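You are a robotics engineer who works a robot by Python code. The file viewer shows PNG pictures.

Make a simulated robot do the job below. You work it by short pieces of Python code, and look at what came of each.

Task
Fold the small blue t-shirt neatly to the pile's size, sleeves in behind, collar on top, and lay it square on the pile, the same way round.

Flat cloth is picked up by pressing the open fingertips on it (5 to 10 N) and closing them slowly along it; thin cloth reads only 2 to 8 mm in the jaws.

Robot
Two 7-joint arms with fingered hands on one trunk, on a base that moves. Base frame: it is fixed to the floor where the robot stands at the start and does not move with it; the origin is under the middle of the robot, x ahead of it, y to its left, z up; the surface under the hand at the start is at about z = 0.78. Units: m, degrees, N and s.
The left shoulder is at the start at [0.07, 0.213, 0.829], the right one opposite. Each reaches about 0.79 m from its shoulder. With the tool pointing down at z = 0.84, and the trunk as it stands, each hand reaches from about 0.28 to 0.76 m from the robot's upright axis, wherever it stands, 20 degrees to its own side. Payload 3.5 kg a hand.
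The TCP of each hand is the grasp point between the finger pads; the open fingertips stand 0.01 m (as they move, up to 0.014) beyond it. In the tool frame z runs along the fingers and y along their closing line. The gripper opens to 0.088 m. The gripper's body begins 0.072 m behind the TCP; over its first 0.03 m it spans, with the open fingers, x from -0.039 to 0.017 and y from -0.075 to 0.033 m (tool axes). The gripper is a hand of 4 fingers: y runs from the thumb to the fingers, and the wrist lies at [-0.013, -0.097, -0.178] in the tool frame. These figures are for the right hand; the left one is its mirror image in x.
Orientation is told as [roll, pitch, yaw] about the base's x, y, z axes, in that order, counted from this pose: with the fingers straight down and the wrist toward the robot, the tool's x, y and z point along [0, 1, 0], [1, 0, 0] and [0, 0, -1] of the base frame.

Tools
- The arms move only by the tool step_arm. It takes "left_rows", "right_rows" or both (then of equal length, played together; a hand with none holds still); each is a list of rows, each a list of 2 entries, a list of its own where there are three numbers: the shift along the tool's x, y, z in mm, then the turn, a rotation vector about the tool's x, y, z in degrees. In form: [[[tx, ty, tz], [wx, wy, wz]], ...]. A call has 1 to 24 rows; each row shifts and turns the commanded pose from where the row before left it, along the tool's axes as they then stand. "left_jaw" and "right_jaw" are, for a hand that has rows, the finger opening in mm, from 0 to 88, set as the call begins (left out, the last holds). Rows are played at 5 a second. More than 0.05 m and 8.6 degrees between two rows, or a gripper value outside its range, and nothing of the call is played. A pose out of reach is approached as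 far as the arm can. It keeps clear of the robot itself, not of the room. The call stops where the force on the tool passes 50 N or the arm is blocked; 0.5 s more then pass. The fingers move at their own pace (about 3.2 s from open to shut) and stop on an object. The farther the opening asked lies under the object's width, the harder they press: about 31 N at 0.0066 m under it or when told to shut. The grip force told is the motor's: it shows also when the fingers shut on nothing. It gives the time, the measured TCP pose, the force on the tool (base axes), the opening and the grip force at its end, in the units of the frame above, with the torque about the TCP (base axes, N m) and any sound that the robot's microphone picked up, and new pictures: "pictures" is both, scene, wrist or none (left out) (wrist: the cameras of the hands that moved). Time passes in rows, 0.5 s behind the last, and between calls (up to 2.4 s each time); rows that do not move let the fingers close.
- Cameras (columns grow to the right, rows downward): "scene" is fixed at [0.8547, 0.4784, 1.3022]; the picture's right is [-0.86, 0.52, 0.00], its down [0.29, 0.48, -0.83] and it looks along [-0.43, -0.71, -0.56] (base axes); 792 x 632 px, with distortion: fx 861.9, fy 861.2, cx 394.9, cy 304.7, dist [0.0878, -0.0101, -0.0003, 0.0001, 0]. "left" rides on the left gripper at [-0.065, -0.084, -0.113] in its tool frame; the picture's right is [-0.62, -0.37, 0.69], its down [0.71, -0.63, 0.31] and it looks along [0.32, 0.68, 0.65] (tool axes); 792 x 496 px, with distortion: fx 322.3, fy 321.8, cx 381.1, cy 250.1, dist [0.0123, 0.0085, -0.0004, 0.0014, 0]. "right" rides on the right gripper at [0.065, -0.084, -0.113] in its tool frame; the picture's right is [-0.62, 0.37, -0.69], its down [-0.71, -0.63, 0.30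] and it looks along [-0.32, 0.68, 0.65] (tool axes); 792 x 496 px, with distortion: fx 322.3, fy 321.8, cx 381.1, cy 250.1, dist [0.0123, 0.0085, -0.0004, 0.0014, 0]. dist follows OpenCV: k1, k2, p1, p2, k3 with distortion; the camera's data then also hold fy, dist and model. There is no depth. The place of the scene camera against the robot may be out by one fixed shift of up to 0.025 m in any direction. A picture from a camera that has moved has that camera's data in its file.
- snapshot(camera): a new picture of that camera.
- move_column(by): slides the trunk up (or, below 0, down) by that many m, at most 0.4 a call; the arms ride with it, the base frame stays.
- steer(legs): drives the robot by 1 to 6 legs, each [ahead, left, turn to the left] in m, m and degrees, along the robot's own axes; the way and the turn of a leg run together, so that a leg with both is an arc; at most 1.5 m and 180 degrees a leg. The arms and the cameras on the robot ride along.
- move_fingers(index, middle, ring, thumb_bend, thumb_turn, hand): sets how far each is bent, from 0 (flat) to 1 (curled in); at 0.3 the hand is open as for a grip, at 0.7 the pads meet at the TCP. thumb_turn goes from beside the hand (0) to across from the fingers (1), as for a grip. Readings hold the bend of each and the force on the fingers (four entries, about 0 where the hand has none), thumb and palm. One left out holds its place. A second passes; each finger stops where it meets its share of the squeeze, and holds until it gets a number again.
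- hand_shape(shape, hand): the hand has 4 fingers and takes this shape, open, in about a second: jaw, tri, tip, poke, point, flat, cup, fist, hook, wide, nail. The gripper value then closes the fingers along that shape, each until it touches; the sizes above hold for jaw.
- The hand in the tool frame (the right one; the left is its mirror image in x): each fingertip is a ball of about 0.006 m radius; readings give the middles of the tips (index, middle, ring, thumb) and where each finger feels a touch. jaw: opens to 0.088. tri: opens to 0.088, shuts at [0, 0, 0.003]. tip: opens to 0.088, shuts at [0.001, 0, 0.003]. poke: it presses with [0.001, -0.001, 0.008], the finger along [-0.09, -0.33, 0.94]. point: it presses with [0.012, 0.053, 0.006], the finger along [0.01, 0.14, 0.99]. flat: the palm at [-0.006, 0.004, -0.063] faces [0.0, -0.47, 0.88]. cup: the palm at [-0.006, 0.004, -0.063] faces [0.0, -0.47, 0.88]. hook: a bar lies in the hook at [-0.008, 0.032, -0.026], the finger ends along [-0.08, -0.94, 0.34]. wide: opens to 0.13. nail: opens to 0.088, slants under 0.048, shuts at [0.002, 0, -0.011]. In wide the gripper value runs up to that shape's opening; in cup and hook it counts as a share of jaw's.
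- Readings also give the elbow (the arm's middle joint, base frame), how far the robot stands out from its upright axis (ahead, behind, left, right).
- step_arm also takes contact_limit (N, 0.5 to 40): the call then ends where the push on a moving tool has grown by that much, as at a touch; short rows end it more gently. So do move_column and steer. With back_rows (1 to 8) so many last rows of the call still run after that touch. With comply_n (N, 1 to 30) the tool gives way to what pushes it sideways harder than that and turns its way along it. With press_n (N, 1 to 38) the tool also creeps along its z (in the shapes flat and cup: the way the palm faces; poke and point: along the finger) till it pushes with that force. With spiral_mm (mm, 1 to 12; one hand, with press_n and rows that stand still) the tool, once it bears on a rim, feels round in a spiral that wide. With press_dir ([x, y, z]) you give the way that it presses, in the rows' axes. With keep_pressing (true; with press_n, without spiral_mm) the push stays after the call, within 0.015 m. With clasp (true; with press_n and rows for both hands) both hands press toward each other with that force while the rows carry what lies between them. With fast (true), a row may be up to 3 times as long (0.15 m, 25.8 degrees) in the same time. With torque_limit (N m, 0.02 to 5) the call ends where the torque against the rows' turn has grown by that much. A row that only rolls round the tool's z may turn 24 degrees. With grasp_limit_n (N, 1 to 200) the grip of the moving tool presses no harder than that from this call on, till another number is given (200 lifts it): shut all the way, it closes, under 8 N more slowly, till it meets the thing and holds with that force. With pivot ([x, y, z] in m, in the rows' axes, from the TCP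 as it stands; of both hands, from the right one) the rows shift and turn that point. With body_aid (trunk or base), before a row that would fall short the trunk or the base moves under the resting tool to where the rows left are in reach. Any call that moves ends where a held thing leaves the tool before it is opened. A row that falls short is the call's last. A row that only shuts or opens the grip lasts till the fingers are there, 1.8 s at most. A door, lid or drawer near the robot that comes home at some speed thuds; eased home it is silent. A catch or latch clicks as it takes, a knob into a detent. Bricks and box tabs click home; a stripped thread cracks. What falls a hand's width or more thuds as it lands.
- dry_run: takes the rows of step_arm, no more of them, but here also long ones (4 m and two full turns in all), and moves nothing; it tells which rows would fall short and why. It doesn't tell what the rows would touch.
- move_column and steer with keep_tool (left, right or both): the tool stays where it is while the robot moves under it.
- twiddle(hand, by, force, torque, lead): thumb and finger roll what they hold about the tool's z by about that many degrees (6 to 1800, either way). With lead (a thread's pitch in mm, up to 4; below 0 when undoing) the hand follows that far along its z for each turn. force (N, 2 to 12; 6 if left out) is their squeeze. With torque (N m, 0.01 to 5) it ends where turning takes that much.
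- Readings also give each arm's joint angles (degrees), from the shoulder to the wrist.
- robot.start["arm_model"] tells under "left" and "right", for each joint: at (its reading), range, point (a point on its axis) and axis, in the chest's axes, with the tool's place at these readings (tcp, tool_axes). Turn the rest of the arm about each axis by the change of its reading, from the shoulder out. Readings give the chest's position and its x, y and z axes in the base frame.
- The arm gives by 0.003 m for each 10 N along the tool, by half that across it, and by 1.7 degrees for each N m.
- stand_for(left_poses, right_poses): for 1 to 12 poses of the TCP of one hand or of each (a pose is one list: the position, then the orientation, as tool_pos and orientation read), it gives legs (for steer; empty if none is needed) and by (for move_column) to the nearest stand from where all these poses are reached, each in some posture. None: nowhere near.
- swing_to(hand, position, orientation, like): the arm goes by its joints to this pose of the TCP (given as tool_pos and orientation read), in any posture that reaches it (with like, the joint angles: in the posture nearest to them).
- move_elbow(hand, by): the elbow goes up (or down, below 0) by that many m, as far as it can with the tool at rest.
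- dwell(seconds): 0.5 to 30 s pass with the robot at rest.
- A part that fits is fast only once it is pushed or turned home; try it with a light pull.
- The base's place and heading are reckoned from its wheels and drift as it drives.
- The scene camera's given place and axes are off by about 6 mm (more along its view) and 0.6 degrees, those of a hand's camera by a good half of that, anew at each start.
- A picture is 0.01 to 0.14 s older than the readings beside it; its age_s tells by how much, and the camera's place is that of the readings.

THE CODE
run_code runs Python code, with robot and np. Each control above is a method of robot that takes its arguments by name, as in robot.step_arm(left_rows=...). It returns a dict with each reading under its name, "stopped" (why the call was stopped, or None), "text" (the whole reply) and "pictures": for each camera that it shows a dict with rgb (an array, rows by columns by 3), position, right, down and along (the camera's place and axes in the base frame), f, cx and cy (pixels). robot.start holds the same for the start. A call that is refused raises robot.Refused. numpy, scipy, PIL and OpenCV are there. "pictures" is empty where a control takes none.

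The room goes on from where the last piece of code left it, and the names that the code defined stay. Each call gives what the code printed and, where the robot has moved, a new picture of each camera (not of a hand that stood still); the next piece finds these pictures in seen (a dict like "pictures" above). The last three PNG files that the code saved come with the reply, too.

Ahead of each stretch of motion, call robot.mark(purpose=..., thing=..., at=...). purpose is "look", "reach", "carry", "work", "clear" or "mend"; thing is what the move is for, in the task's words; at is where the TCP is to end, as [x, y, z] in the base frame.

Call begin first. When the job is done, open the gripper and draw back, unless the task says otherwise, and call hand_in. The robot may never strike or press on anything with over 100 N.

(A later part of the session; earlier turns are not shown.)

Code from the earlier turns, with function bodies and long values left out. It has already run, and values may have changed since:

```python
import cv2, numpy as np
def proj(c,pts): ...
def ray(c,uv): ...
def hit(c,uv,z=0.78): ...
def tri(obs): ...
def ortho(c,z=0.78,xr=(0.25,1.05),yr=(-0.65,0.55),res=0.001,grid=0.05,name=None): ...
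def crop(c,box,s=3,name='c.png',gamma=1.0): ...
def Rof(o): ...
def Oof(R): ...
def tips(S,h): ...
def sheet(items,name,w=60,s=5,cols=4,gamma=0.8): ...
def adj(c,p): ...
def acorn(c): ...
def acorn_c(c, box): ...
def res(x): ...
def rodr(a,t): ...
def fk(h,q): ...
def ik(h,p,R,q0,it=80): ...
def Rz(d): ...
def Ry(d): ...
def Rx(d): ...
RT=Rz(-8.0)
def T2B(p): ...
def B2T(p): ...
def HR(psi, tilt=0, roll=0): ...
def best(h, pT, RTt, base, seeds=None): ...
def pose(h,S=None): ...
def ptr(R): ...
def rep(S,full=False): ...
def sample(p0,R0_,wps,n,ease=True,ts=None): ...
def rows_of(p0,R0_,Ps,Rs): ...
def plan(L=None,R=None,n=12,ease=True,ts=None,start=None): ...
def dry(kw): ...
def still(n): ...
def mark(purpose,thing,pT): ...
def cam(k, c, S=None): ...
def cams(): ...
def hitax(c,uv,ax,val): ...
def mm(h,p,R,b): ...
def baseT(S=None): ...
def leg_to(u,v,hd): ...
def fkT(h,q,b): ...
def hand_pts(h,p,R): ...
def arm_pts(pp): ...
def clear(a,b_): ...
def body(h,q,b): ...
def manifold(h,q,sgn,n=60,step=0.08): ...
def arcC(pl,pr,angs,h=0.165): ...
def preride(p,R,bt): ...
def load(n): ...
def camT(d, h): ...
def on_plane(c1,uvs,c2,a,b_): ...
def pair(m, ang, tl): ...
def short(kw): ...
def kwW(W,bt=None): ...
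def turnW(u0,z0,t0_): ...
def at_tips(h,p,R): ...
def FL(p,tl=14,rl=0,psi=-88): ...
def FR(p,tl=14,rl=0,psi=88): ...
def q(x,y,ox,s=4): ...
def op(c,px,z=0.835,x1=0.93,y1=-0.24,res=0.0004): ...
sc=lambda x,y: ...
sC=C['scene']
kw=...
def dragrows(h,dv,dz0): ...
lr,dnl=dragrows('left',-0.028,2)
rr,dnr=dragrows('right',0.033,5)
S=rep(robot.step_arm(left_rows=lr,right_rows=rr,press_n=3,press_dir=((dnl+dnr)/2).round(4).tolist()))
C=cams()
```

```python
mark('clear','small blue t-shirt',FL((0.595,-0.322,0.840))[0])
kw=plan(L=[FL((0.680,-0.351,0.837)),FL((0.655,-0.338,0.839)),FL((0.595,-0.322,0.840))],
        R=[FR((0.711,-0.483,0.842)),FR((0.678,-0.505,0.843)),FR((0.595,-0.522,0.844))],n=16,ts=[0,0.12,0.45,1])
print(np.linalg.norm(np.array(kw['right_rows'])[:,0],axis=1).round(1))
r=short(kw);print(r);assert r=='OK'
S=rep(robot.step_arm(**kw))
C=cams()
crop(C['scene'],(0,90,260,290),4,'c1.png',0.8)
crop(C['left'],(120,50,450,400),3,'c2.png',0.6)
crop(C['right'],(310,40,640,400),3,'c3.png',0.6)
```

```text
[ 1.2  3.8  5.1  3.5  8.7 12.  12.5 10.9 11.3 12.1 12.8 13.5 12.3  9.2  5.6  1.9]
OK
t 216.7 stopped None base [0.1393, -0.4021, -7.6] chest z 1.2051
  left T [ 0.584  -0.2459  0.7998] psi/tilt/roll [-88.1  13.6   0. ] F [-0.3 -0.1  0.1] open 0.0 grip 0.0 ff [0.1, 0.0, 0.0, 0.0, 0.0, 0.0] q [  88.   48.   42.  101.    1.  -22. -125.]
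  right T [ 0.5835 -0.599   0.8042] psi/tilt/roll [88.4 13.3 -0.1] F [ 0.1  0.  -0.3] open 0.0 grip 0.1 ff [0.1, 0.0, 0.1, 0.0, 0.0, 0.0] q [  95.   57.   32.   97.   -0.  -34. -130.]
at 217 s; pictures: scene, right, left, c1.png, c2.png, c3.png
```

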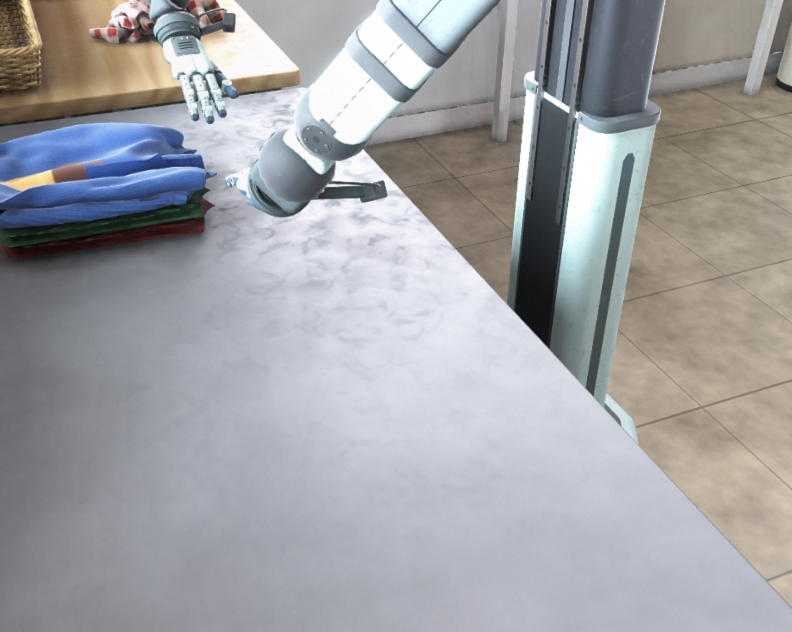

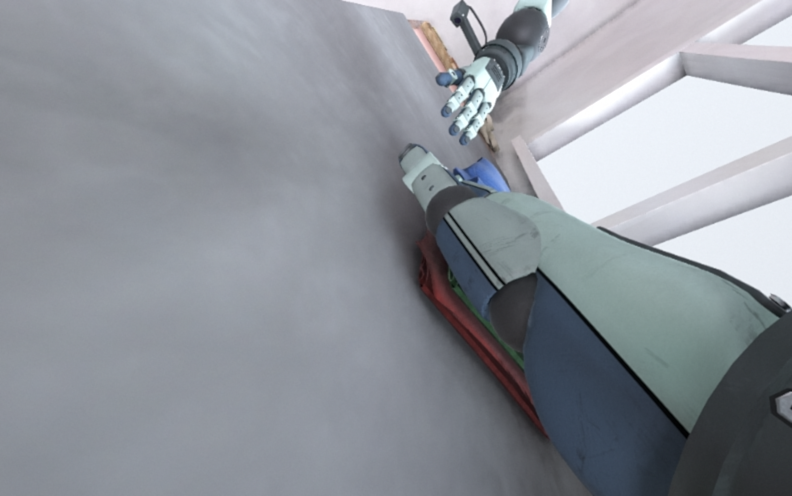

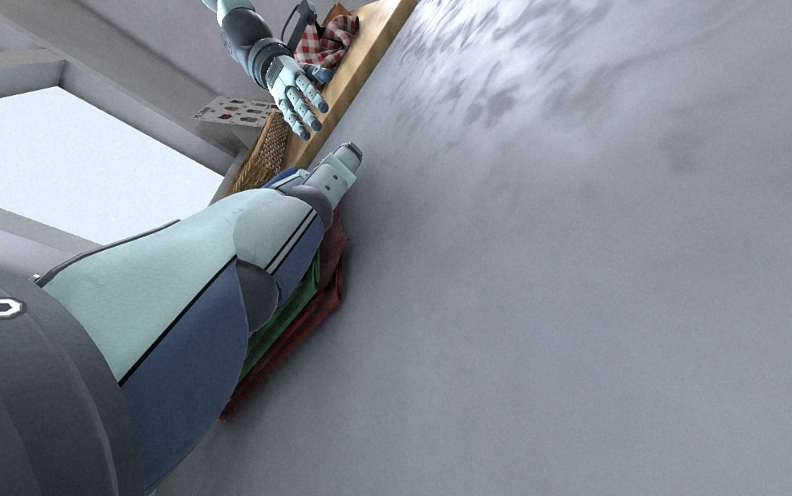

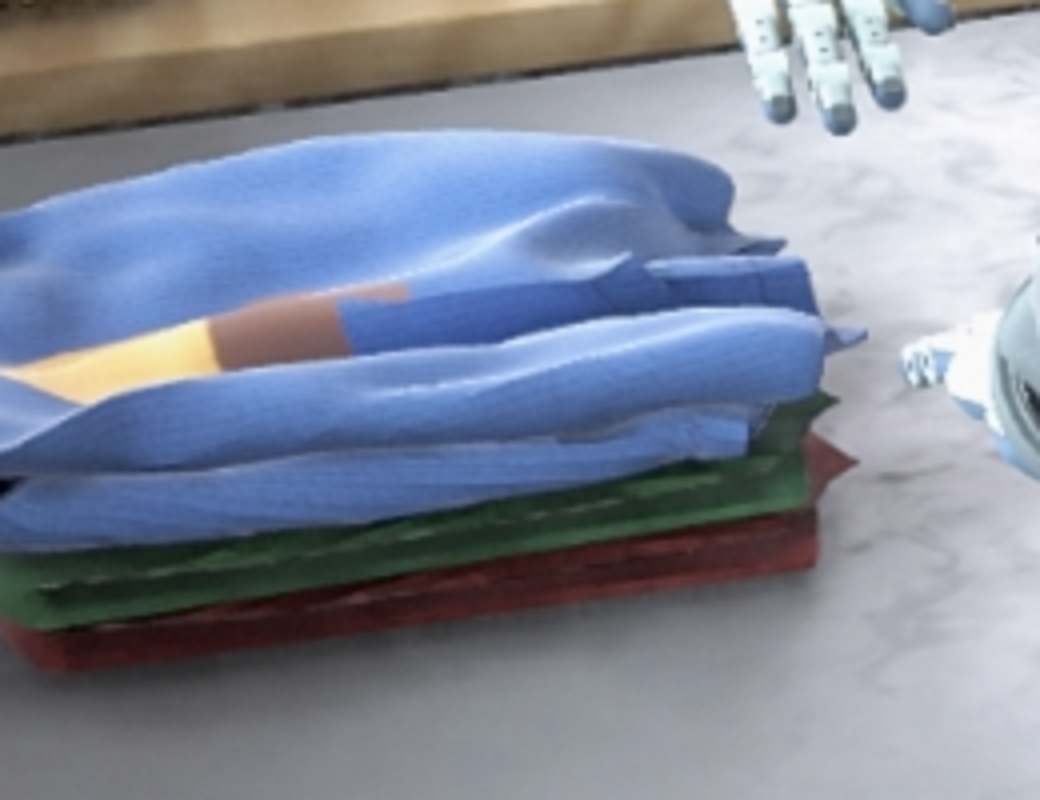

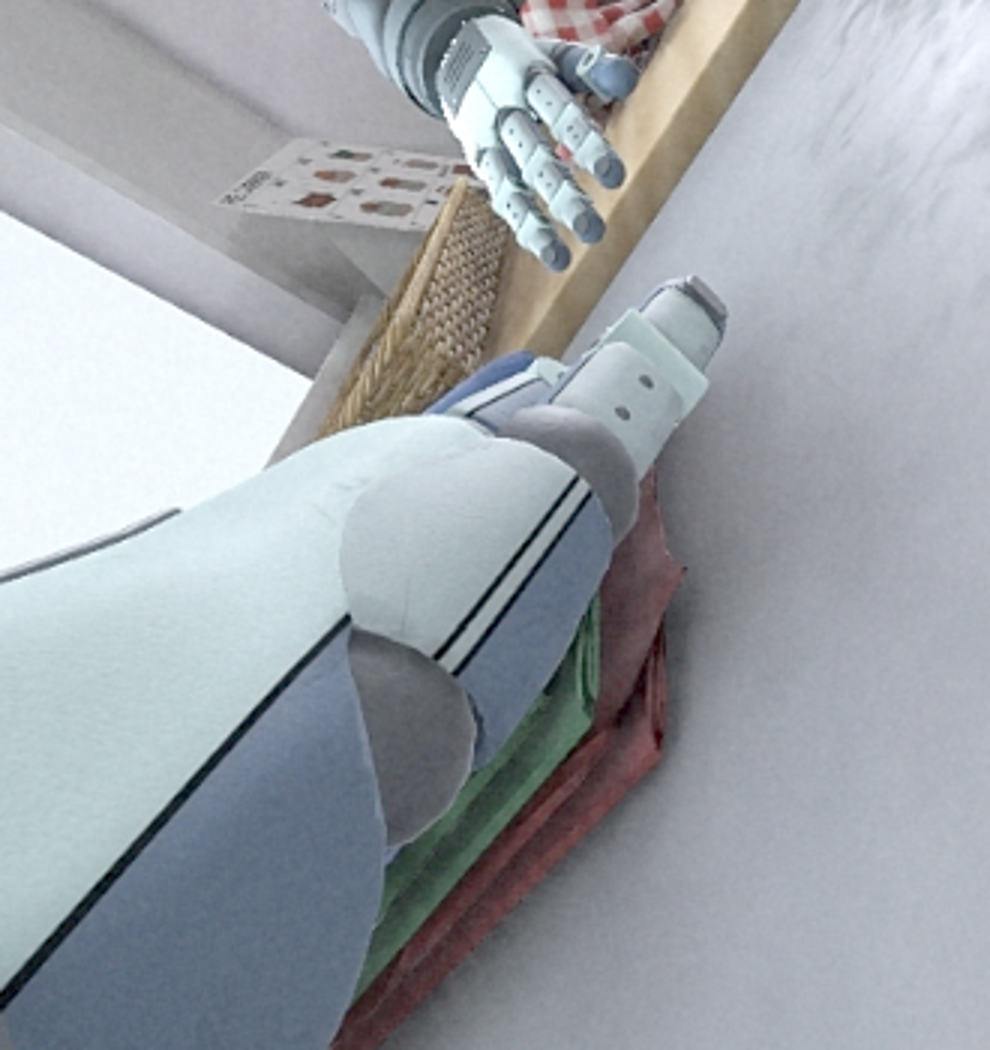

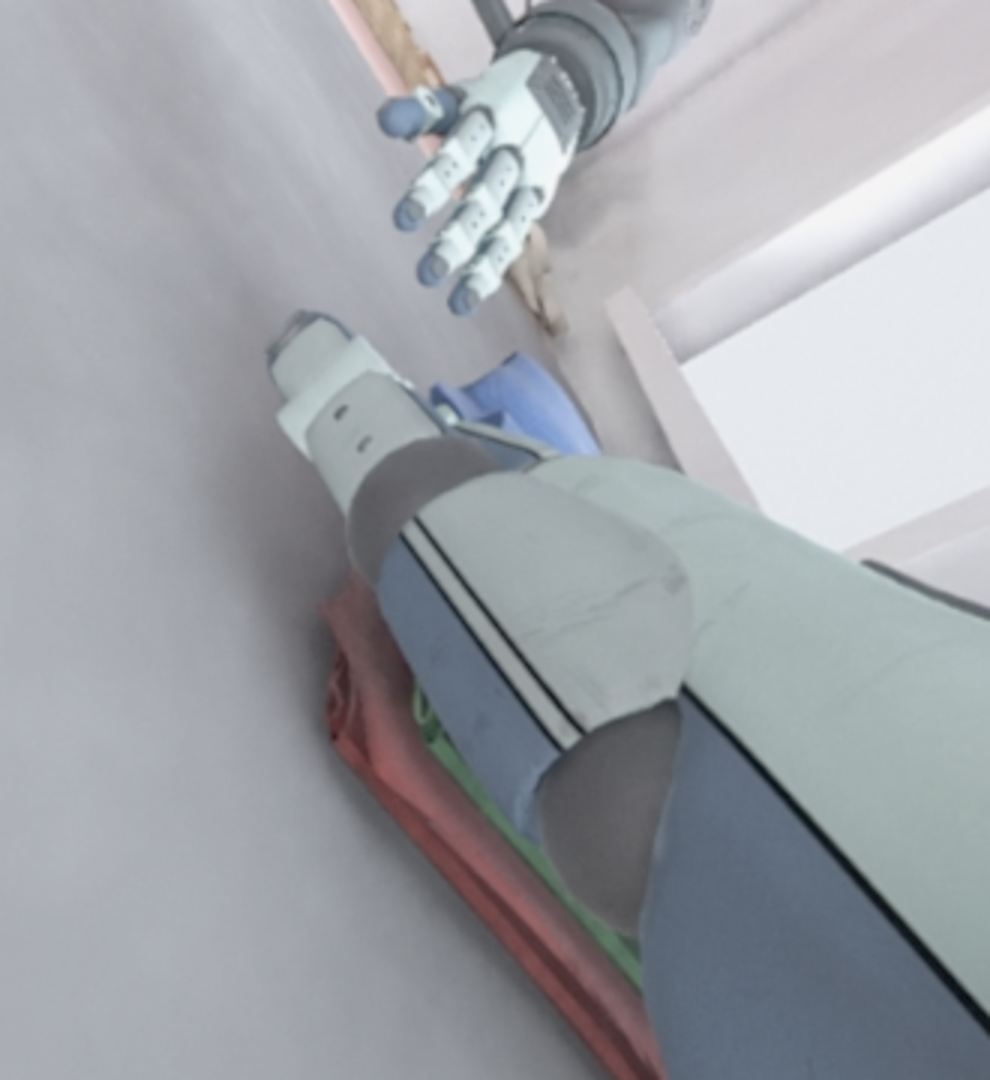

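```python
pL=np.array([0.645,-0.255,0.975]);pR=np.array([0.645,-0.59,0.975])
mark('clear','small blue t-shirt',pL)
kw=plan(L=[(np.array([0.585,-0.24,0.875]),HR(-72,9,0)),(pL,HR(-40,0,0))],R=[(np.array([0.585,-0.605,0.878]),HR(72,9,0)),(pR,HR(40,0,0))],n=11)
r=short(kw);print(r);assert r=='OK'
S=rep(robot.step_arm(**kw))
C=cams()
crop(C['scene'],(0,90,260,290),4,'c1.png',0.8)
ortho(C['left'],0.835,(0.57,0.93),(-0.60,-0.24),0.0004,0.02,'c2.png');
ortho(C['right'],0.835,(0.57,0.93),(-0.60,-0.24),0.0004,0.02,'c3.png');
```

```text
OK
t 219.9 stopped None base [0.1393, -0.4021, -7.6] chest z 1.2049
  left T [ 0.6445 -0.254   0.9746] psi/tilt/roll [-40.   -0.   -0.1] F [-0.5  0.   0.2] open 0.0 grip 0.0 ff [0.0, 0.1, 0.0, 0.1, 0.0, 0.0] q [120.  46.  51. 125.  34.  12. -58.]
  right T [ 0.6465 -0.5895  0.9746] psi/tilt/roll [39.9 -0.1  0.3] F [-0.  -0.4 -0.2] open 0.0 grip 0.0 ff [0.1, 0.0, 0.1, 0.1, 0.0, 0.1] q [131.  61.  39. 124.  33.   4. -72.]
at 220 s; pictures: scene, right, left, c1.png, c2.png, c3.png
```

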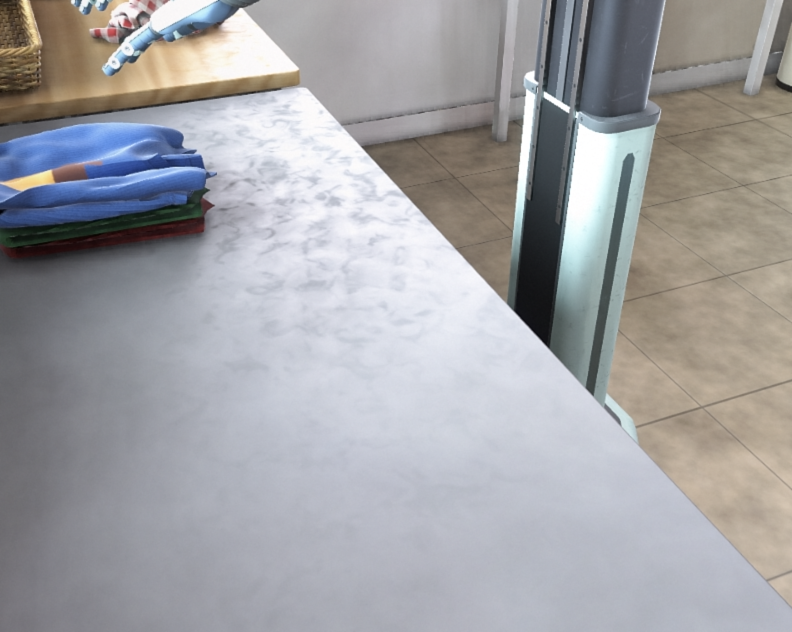

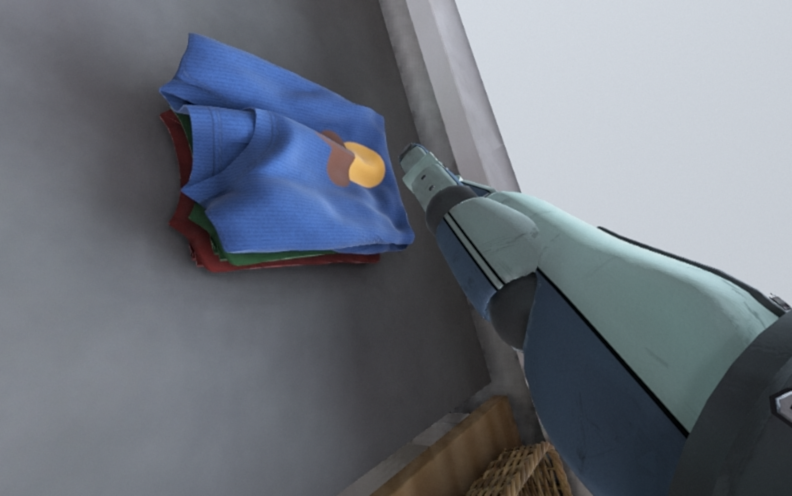

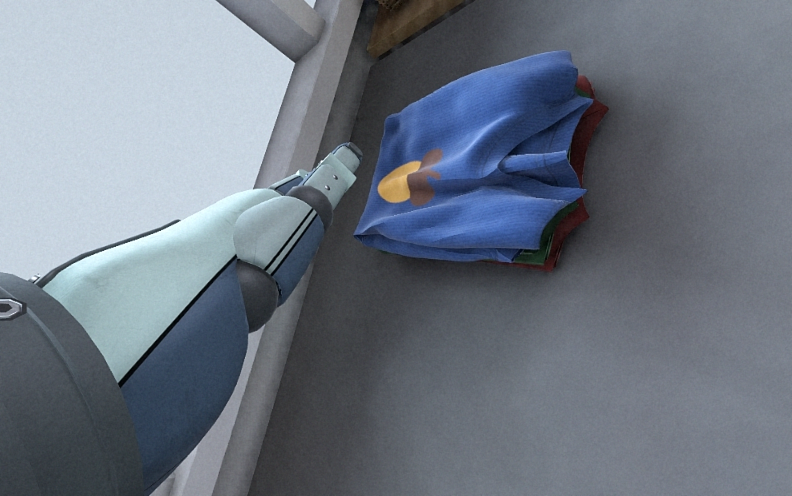

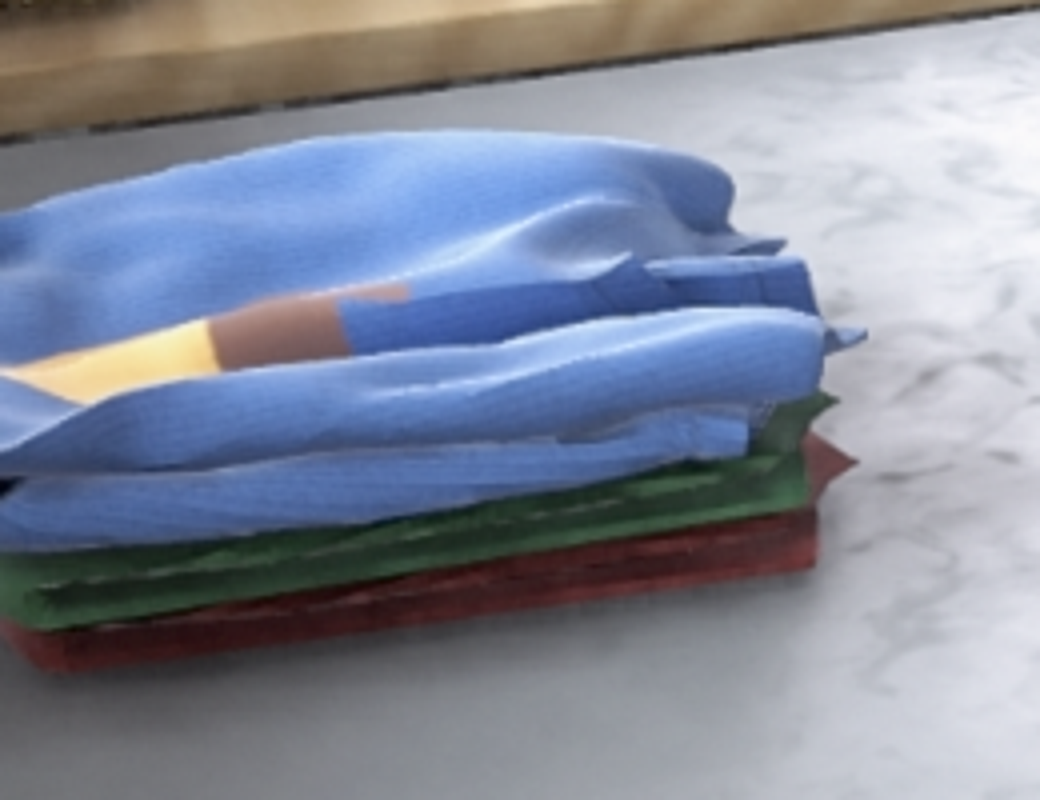

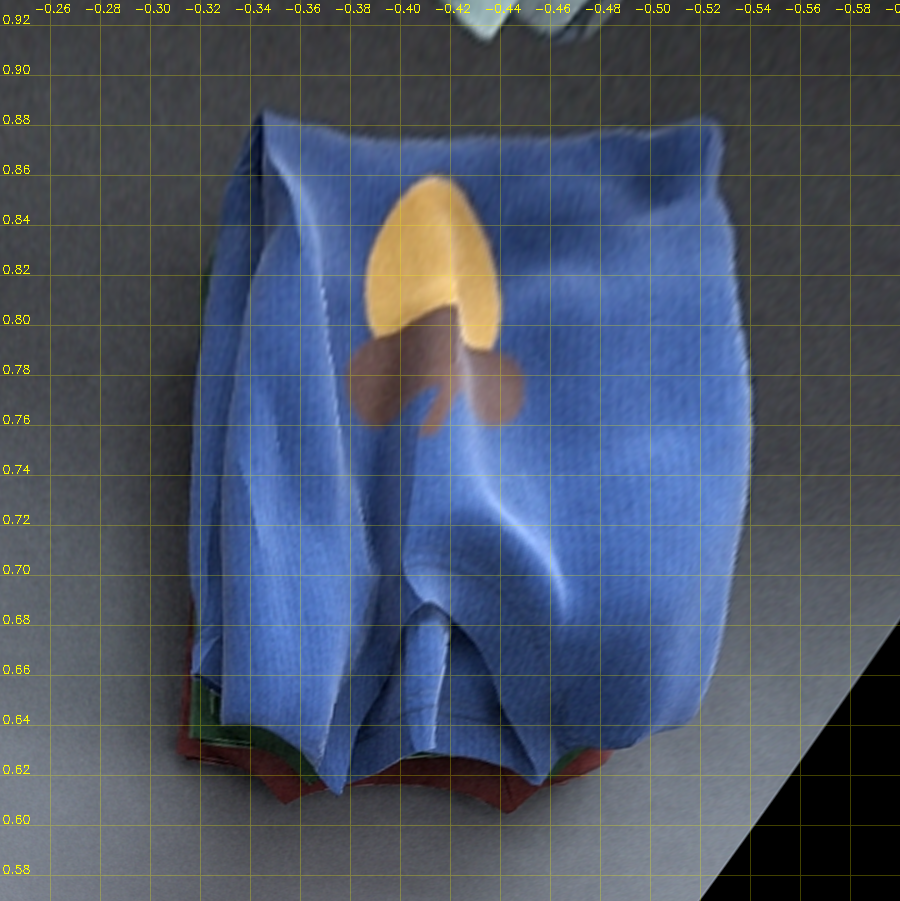

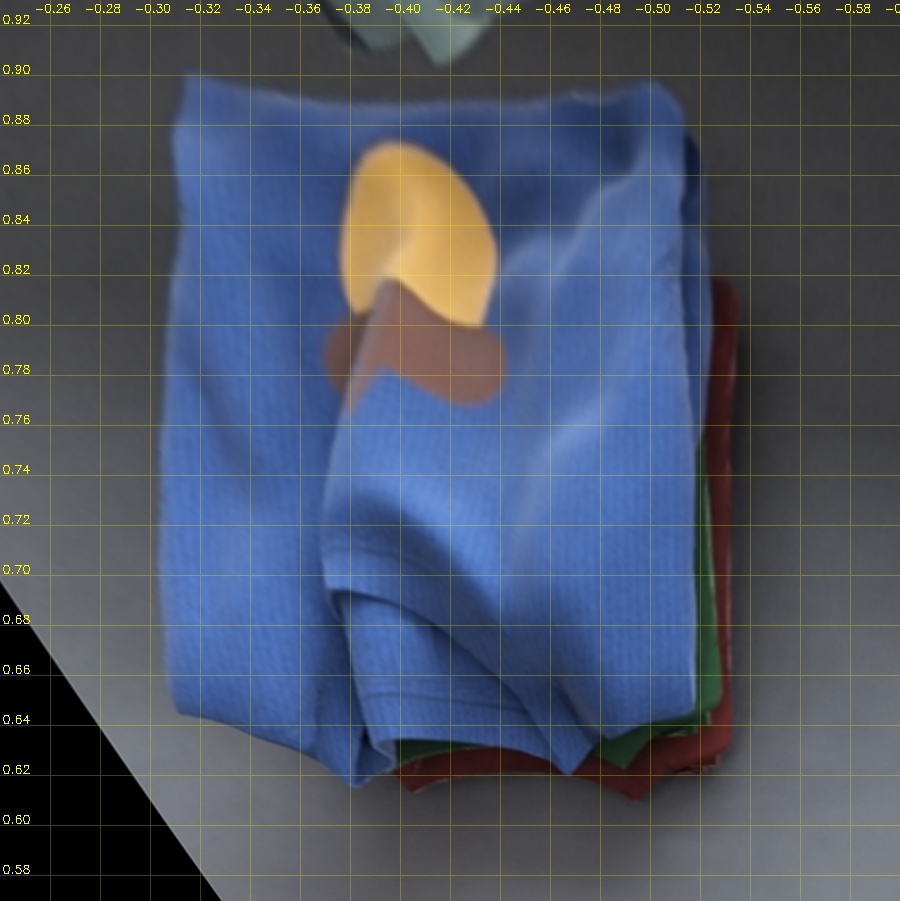

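```python
F={'collar L':((341,794),(355,787),(866,332)),'collar R':((541,785),(570,774),(786,242)),
 'shoulder L':((222,723),(178,712),None),'shoulder R':((700,715),(693,715),None),
 'front neck':((428,601),(335,588),(630,253)),'back neck':((425,752),(385,738),(805,260)),
 'far L':((265,111),(188,73),None),'far R':((710,117),(655,83),None),'acorn ridge':((455,305),(390,277),None),
 'acorn tip':((437,177),(388,141),None),'hem L':((195,676),None,(747,455)),'red tip L':((285,803),(413,791),(858,462)),'red tip R':((510,812),(638,799),None),'red corner L':((178,754),None,(815,567))}
for k,(a,b,s) in F.items():
    obs=[]
    if a: obs.append((C['left'],op(C['left'],a)))
    if b: obs.append((C['right'],op(C['right'],b)))
    if s: obs.append((C['scene'],sc(*s)))
    P,e=tri(obs);print(k,P.round(3),np.round(e,4))
for px in [(450,132),(600,140),(720,165),(250,160)]:
    print(px,[hitax(C['scene'],sc(*px),1,v).round(3) for v in (-0.49,-0.505)])
for px in [(750,308),(560,335),(300,368)]:
    print(px,[hitax(C['scene'],sc(*px),1,v).round(3) for v in (-0.34,-0.355)])
crop(C['left'],(340,30,630,290),4,'c2.png',0.7)
crop(C['right'],(140,20,430,290),4,'c3.png',0.7)
```

```text
collar L [ 0.615 -0.378  0.828] [0.0022 0.0022 0.0023]
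collar R [ 0.621 -0.464  0.823] [0.0029 0.0027 0.0023]
shoulder L [ 0.638 -0.325  0.847] [0.0021 0.0021]
shoulder R [ 0.643 -0.518  0.837] [0. 0.]
front neck [ 0.678 -0.395  0.857] [0.0025 0.0032 0.0025]
back neck [ 0.628 -0.402  0.843] [0.0025 0.0039 0.0032]
far L [ 0.866 -0.34   0.854] [0.0042 0.0042]
far R [ 0.867 -0.509  0.852] [0.0038 0.0038]
acorn ridge [ 0.795 -0.412  0.853] [0.0036 0.0036]
acorn tip [ 0.849 -0.408  0.848] [0.0042 0.0042]
hem L [ 0.664 -0.321  0.821] [0.0018 0.0018]
red tip L [ 0.624 -0.372  0.788] [0.0026 0.003  0.0021]
red tip R [ 0.619 -0.478  0.791] [0.0025 0.0025]
red corner L [ 0.648 -0.325  0.778] [0.0007 0.0007]
(450, 132) [array([ 0.715, -0.49 ,  0.861]), array([ 0.713, -0.505,  0.855])]
(600, 140) [array([ 0.67 , -0.49 ,  0.852]), array([ 0.669, -0.505,  0.846])]
(720, 165) [array([ 0.634, -0.49 ,  0.839]), array([ 0.632, -0.505,  0.832])]
(250, 160) [array([ 0.773, -0.49 ,  0.861]), array([ 0.773, -0.505,  0.855])]
(750, 308) [array([ 0.653, -0.34 ,  0.856]), array([ 0.651, -0.355,  0.849])]
(560, 335) [array([ 0.706, -0.34 ,  0.857]), array([ 0.705, -0.355,  0.85 ])]
(300, 368) [array([ 0.775, -0.34 ,  0.859]), array([ 0.775, -0.355,  0.852])]
at 220 s; pictures: c2.png, c3.png
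```

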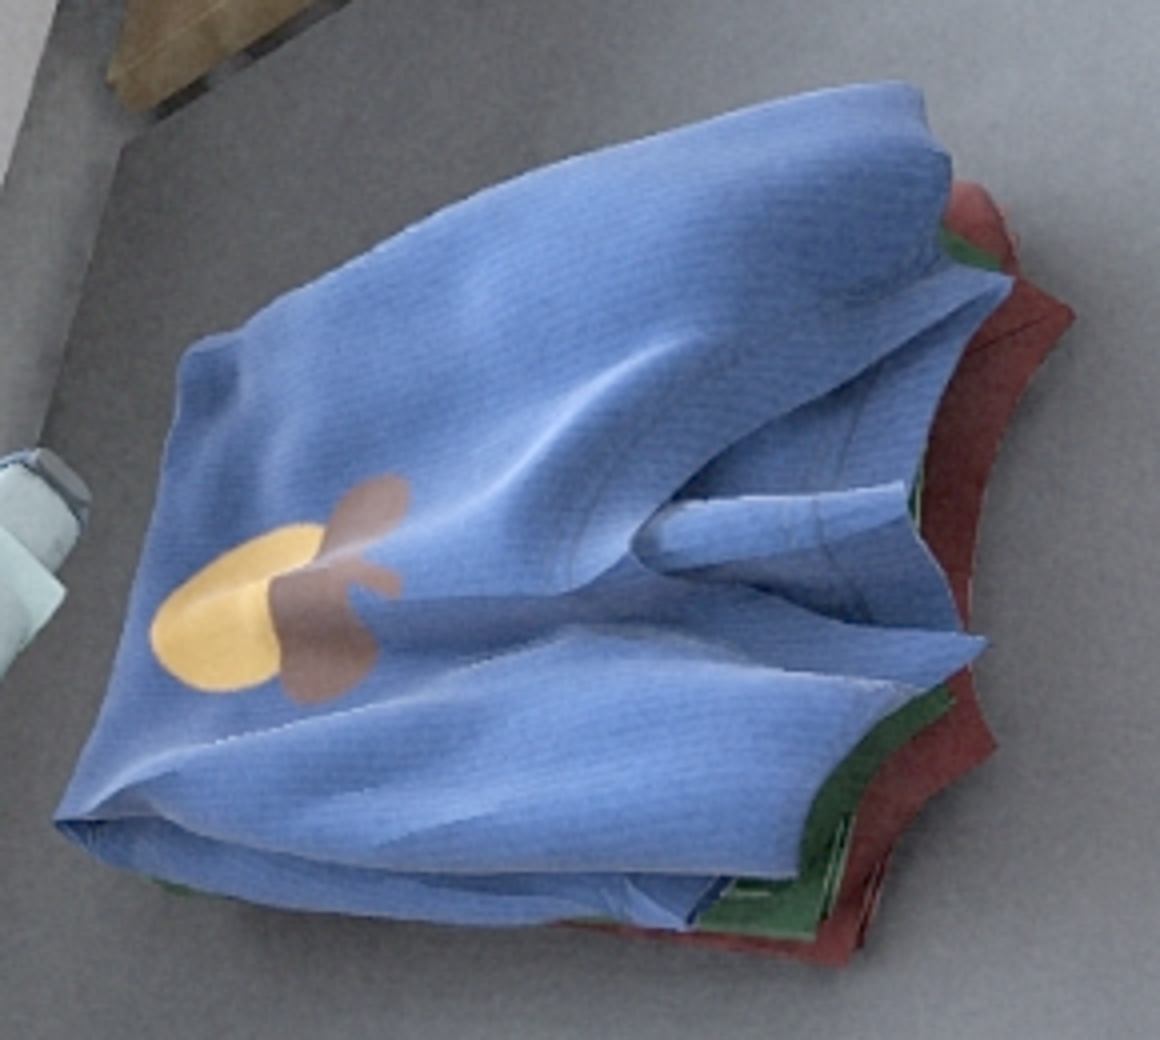

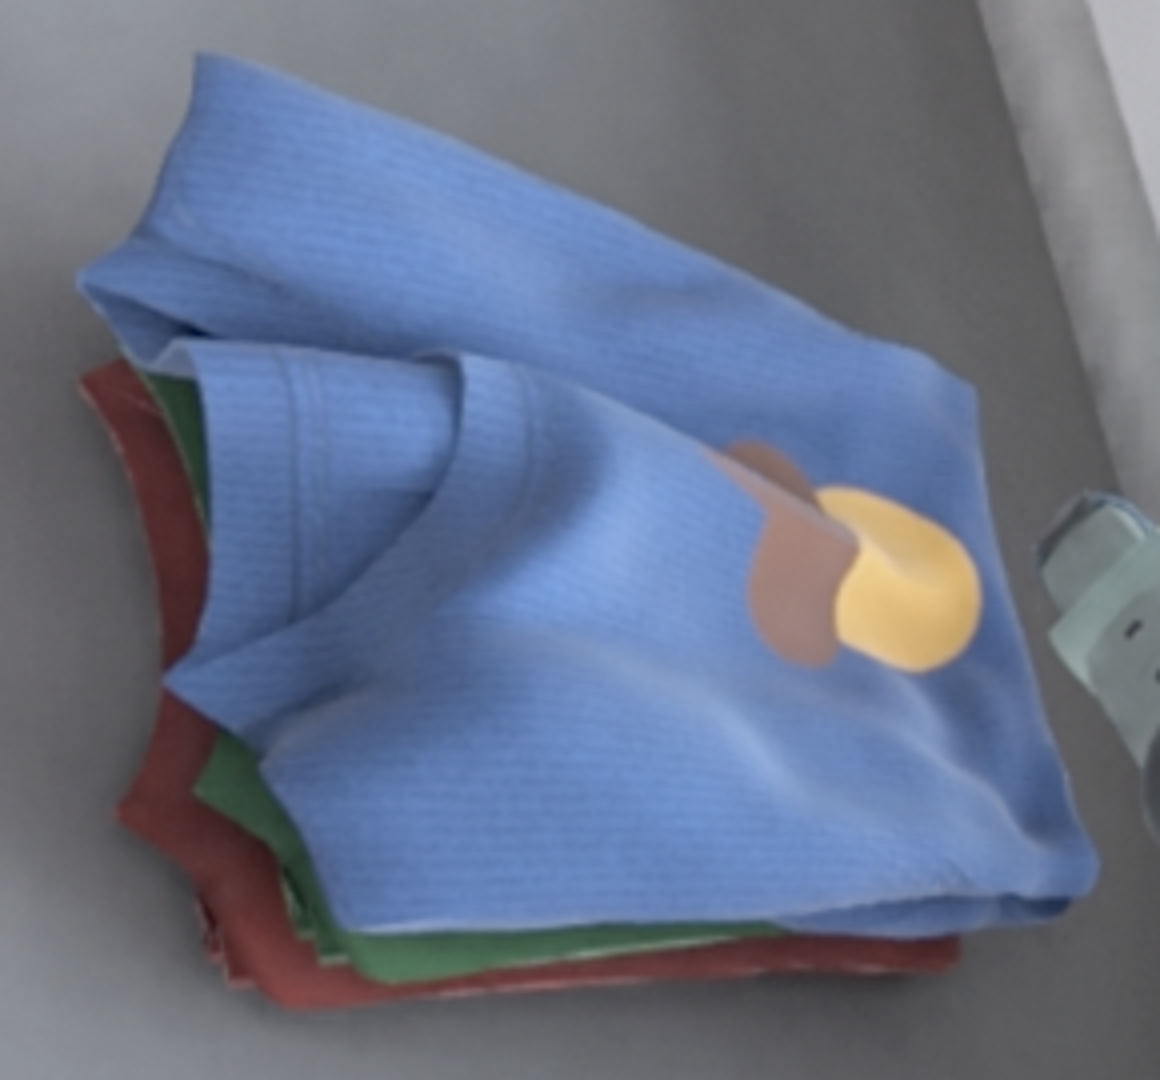

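```python
kL=dict(tl=-18,psi=-75);kR=dict(tl=-18,psi=75)
mark('work','small blue t-shirt: smooth the collar flat',FL((0.648,-0.362,0.83),**kL)[0])
kw=plan(L=[FL((0.648,-0.374,0.885),**kL),FL((0.648,-0.378,0.836),**kL)],R=[FR((0.648,-0.466,0.888),**kR),FR((0.648,-0.461,0.839),**kR)],n=14)
r=short(kw);print(r)
print(FL((0.648,-0.378,0.836),**kL)[0],FR((0.648,-0.461,0.839),**kR)[0])
print(best('left',*FL((0.648,-0.378,0.836),**kL),(0.194,-0.379,0.4,1.205)))
print(best('right',*FR((0.648,-0.461,0.839),**kR),(0.194,-0.379,0.4,1.205)))
```

```text
OK
[ 0.6177 -0.2973  0.8438] [ 0.6177 -0.5417  0.8468]
(np.float64(40.70607554788502), array([ 1.7751,  0.3886,  0.8582,  1.8028,  0.5835, -0.034 , -1.5113]), array([[ 0.2609, -0.2331,  1.2053],
       [ 0.2604, -0.1656,  1.2053],
       [ 0.3404, -0.1315,  1.2221],
       [ 0.5391, -0.0721,  1.2446],
       [ 0.6118, -0.236 ,  1.1111],
       [ 0.6203, -0.2581,  1.0428],
       [ 0.6249, -0.2754,  0.9908]]))
(np.float64(36.681410515863135), array([ 1.837 ,  0.632 ,  0.7653,  1.8731,  0.5679, -0.0738, -1.6939]), array([[ 0.2629, -0.5239,  1.2053],
       [ 0.2634, -0.5914,  1.2053],
       [ 0.3326, -0.6433,  1.2243],
       [ 0.511 , -0.7479,  1.2515],
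       [ 0.6092, -0.6015,  1.1142],
       [ 0.6202, -0.5807,  1.0458],
       [ 0.6249, -0.5635,  0.9937]]))
at 220 s; pictures: scene
```

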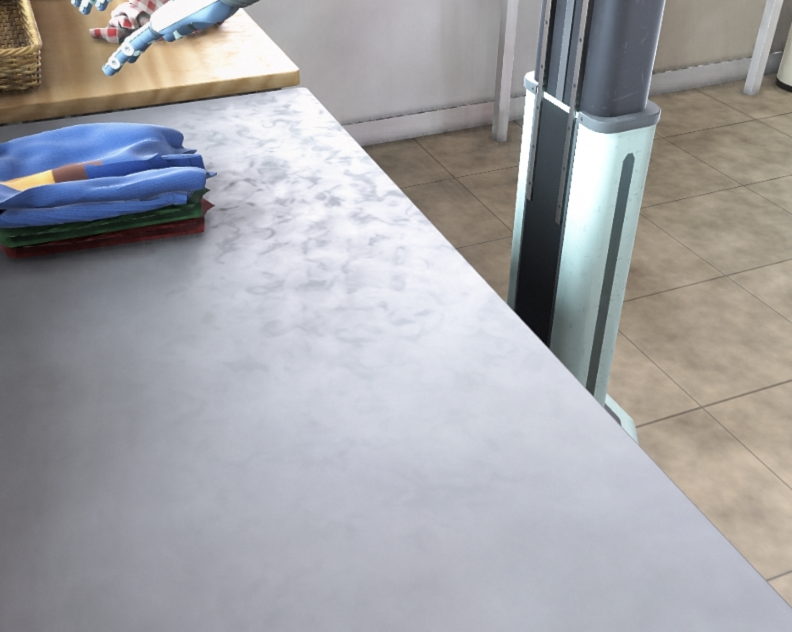

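```python
S=rep(robot.step_arm(**kw))
for h in('left','right'): print(h,(tips(S,h)@RT).round(3))
C=cams()
crop(C['scene'],(0,90,260,290),4,'c1.png',0.8)
crop(C['left'],(220,0,520,300),3,'c2.png',0.7)
crop(C['right'],(240,0,540,300),3,'c3.png',0.7)
```

```text
t 223.2 stopped None base [0.1393, -0.4021, -7.6] chest z 1.2065
  left T [ 0.617  -0.2978  0.8436] psi/tilt/roll [-75.1 -18.1  -0.1] F [0.1 0.9 0.8] open 0.0 grip 0.0 ff [0.0, 0.1, 0.1, 0.1, 0.0, 0.0] q [104.  21.  46. 105.  31.  -2. -85.]
  right T [ 0.6171 -0.5421  0.8471] psi/tilt/roll [ 75.  -18.1   0.1] F [ 0.3 -0.2  0.3] open 0.0 grip 0.0 ff [0.0, 0.0, 0.2, 0.0, 0.0, 0.0] q [109.  34.  38. 109.  28.  -4. -95.]
left [[ 0.629 -0.381  0.838]
 [ 0.649 -0.382  0.831]
 [ 0.665 -0.372  0.838]
 [ 0.599 -0.363  0.867]]
right [[ 0.629 -0.459  0.842]
 [ 0.649 -0.457  0.834]
 [ 0.665 -0.467  0.842]
 [ 0.598 -0.478  0.871]]
at 223 s; pictures: scene, right, left, c1.png, c2.png, c3.png
```

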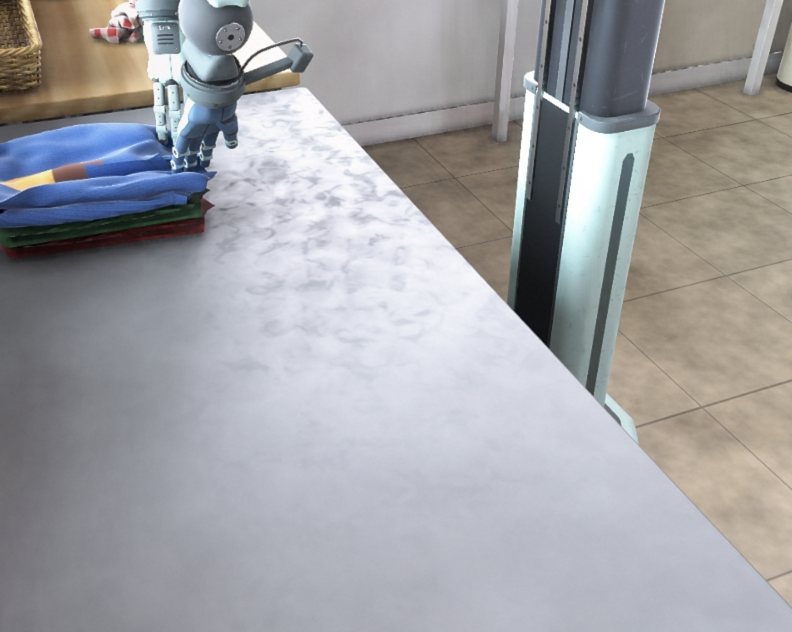

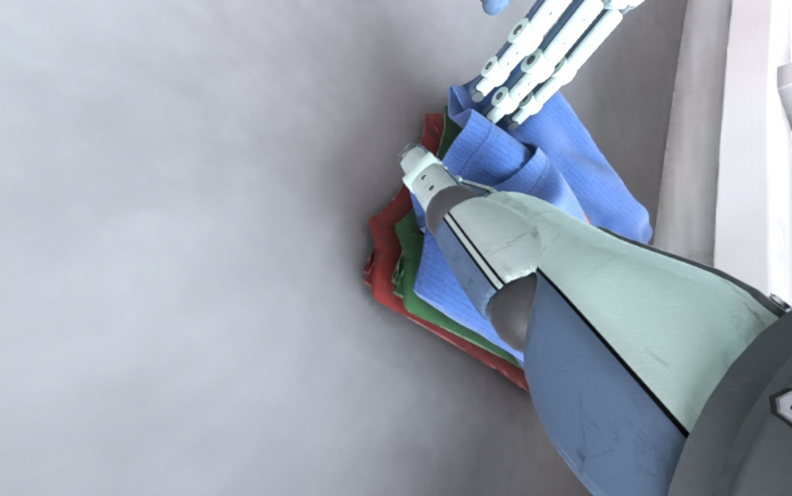

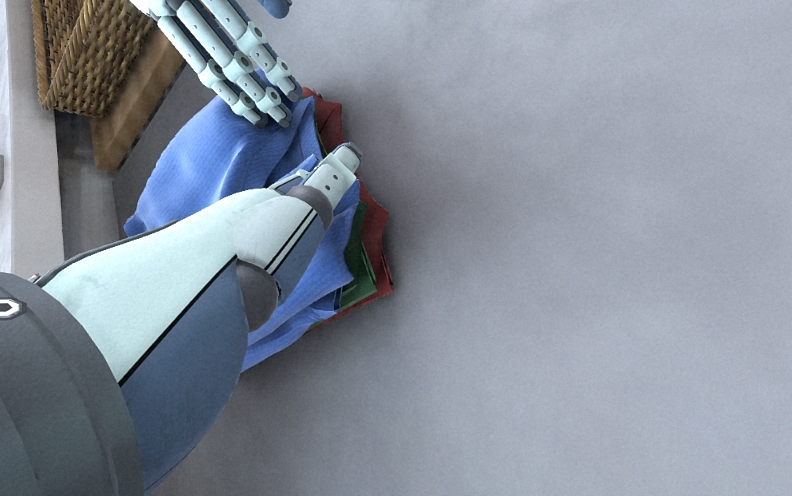

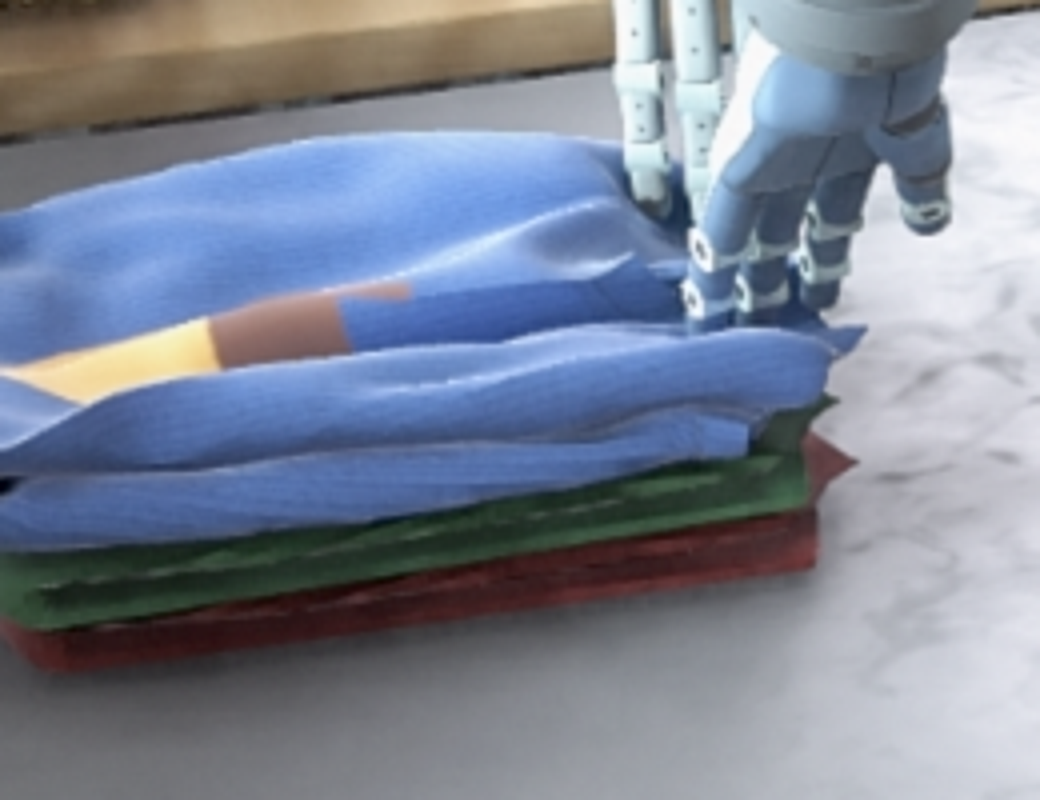

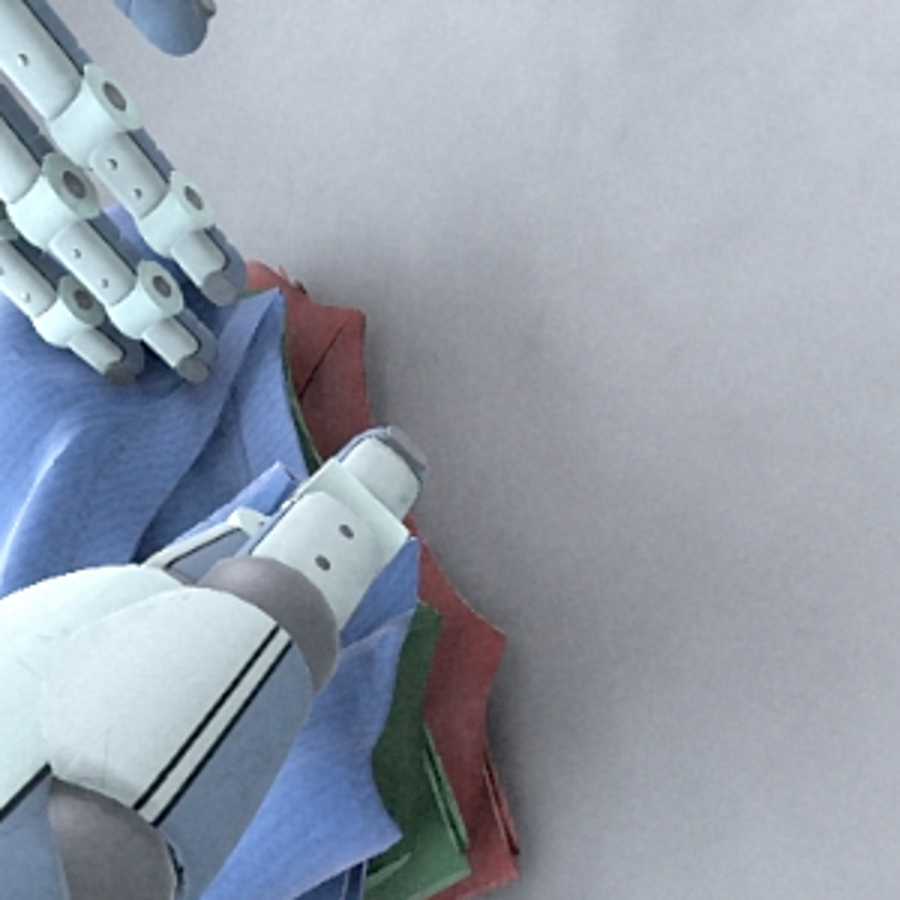

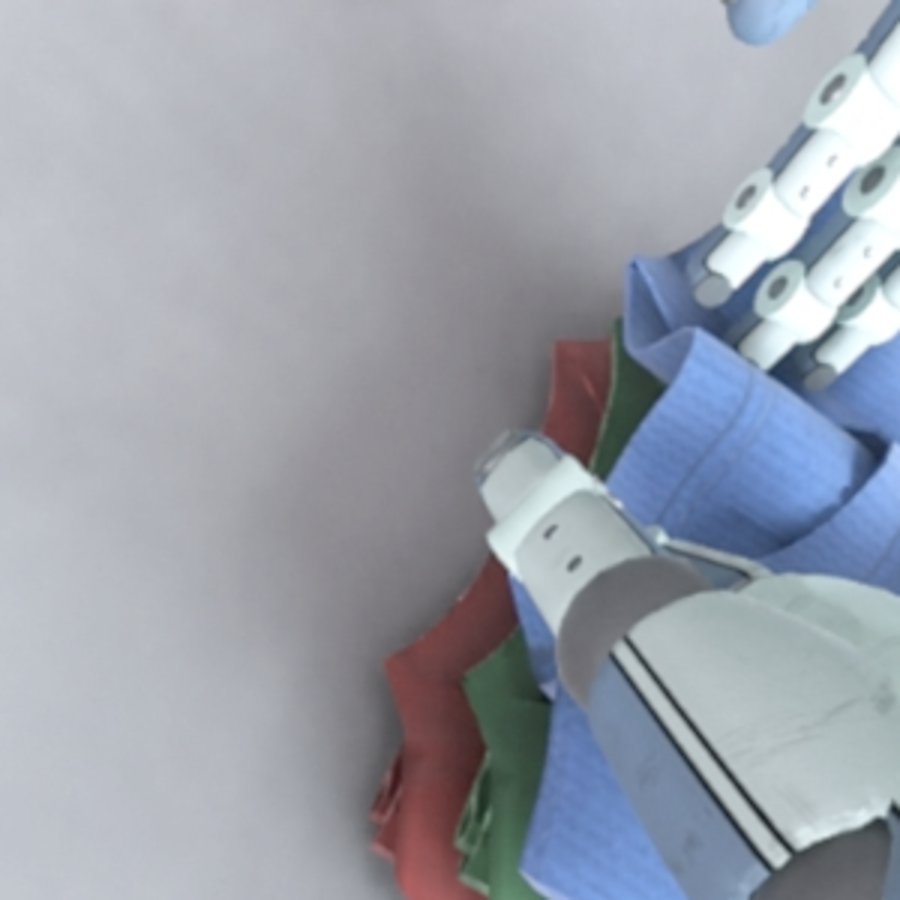

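```python
def dragrows(h,dv,dz0,st=(1,2,3,3,3,2,1),ns=3):
    p,R=pose(h);d=R.T@np.array([0,np.sign(dv),0.]);dn=R.T@np.array([0,0,-1.])
    st=np.array(st,float);st=st/st.sum()*abs(dv)*1000
    return [[(dn*dz0/3).round(3).tolist(),[0,0,0]] for _ in range(3)]+still(ns)+[[(d*s).round(3).tolist(),[0,0,0]] for s in st],dn
lr,dnl=dragrows('left',0.016,2.5);rr,dnr=dragrows('right',-0.015,2.5)
S=rep(robot.step_arm(left_rows=lr,right_rows=rr,press_n=3,press_dir=((dnl+dnr)/2).round(4).tolist()))
for h in('left','right'): print(h,(tips(S,h)@RT).round(3))
C=cams()
crop(C['scene'],(0,90,260,290),4,'c1.png',0.8)
crop(C['left'],(120,50,420,380),3,'c2.png',0.7)
crop(C['right'],(350,50,680,380),3,'c3.png',0.7)
```

```text
t 226.3 stopped None base [0.1393, -0.4021, -7.6] chest z 1.2065
  left T [ 0.6175 -0.2813  0.8374] psi/tilt/roll [-75.1 -17.9  -0.1] F [ 0.3 -0.2  1.7] open 0.0 grip 0.1 ff [0.0, 0.0, 0.0, 0.0, 0.1, 0.0] q [103.  23.  45. 105.  30.  -2. -88.]
  right T [ 0.6173 -0.5565  0.8404] psi/tilt/roll [ 75.1 -17.6   0. ] F [-0.3  1.1  2.9] open 0.0 grip 0.0 ff [0.1, 0.0, 0.0, 0.0, 0.1, 0.0] q [108.  36.  36. 108.  26.  -5. -98.]
left [[ 0.629 -0.364  0.832]
 [ 0.649 -0.367  0.825]
 [ 0.665 -0.355  0.832]
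 [ 0.599 -0.347  0.861]]
right [[ 0.629 -0.473  0.836]
 [ 0.649 -0.47   0.831]
 [ 0.665 -0.482  0.834]
 [ 0.598 -0.493  0.864]]
at 227 s; pictures: scene, right, left, c1.png, c2.png, c3.png
```

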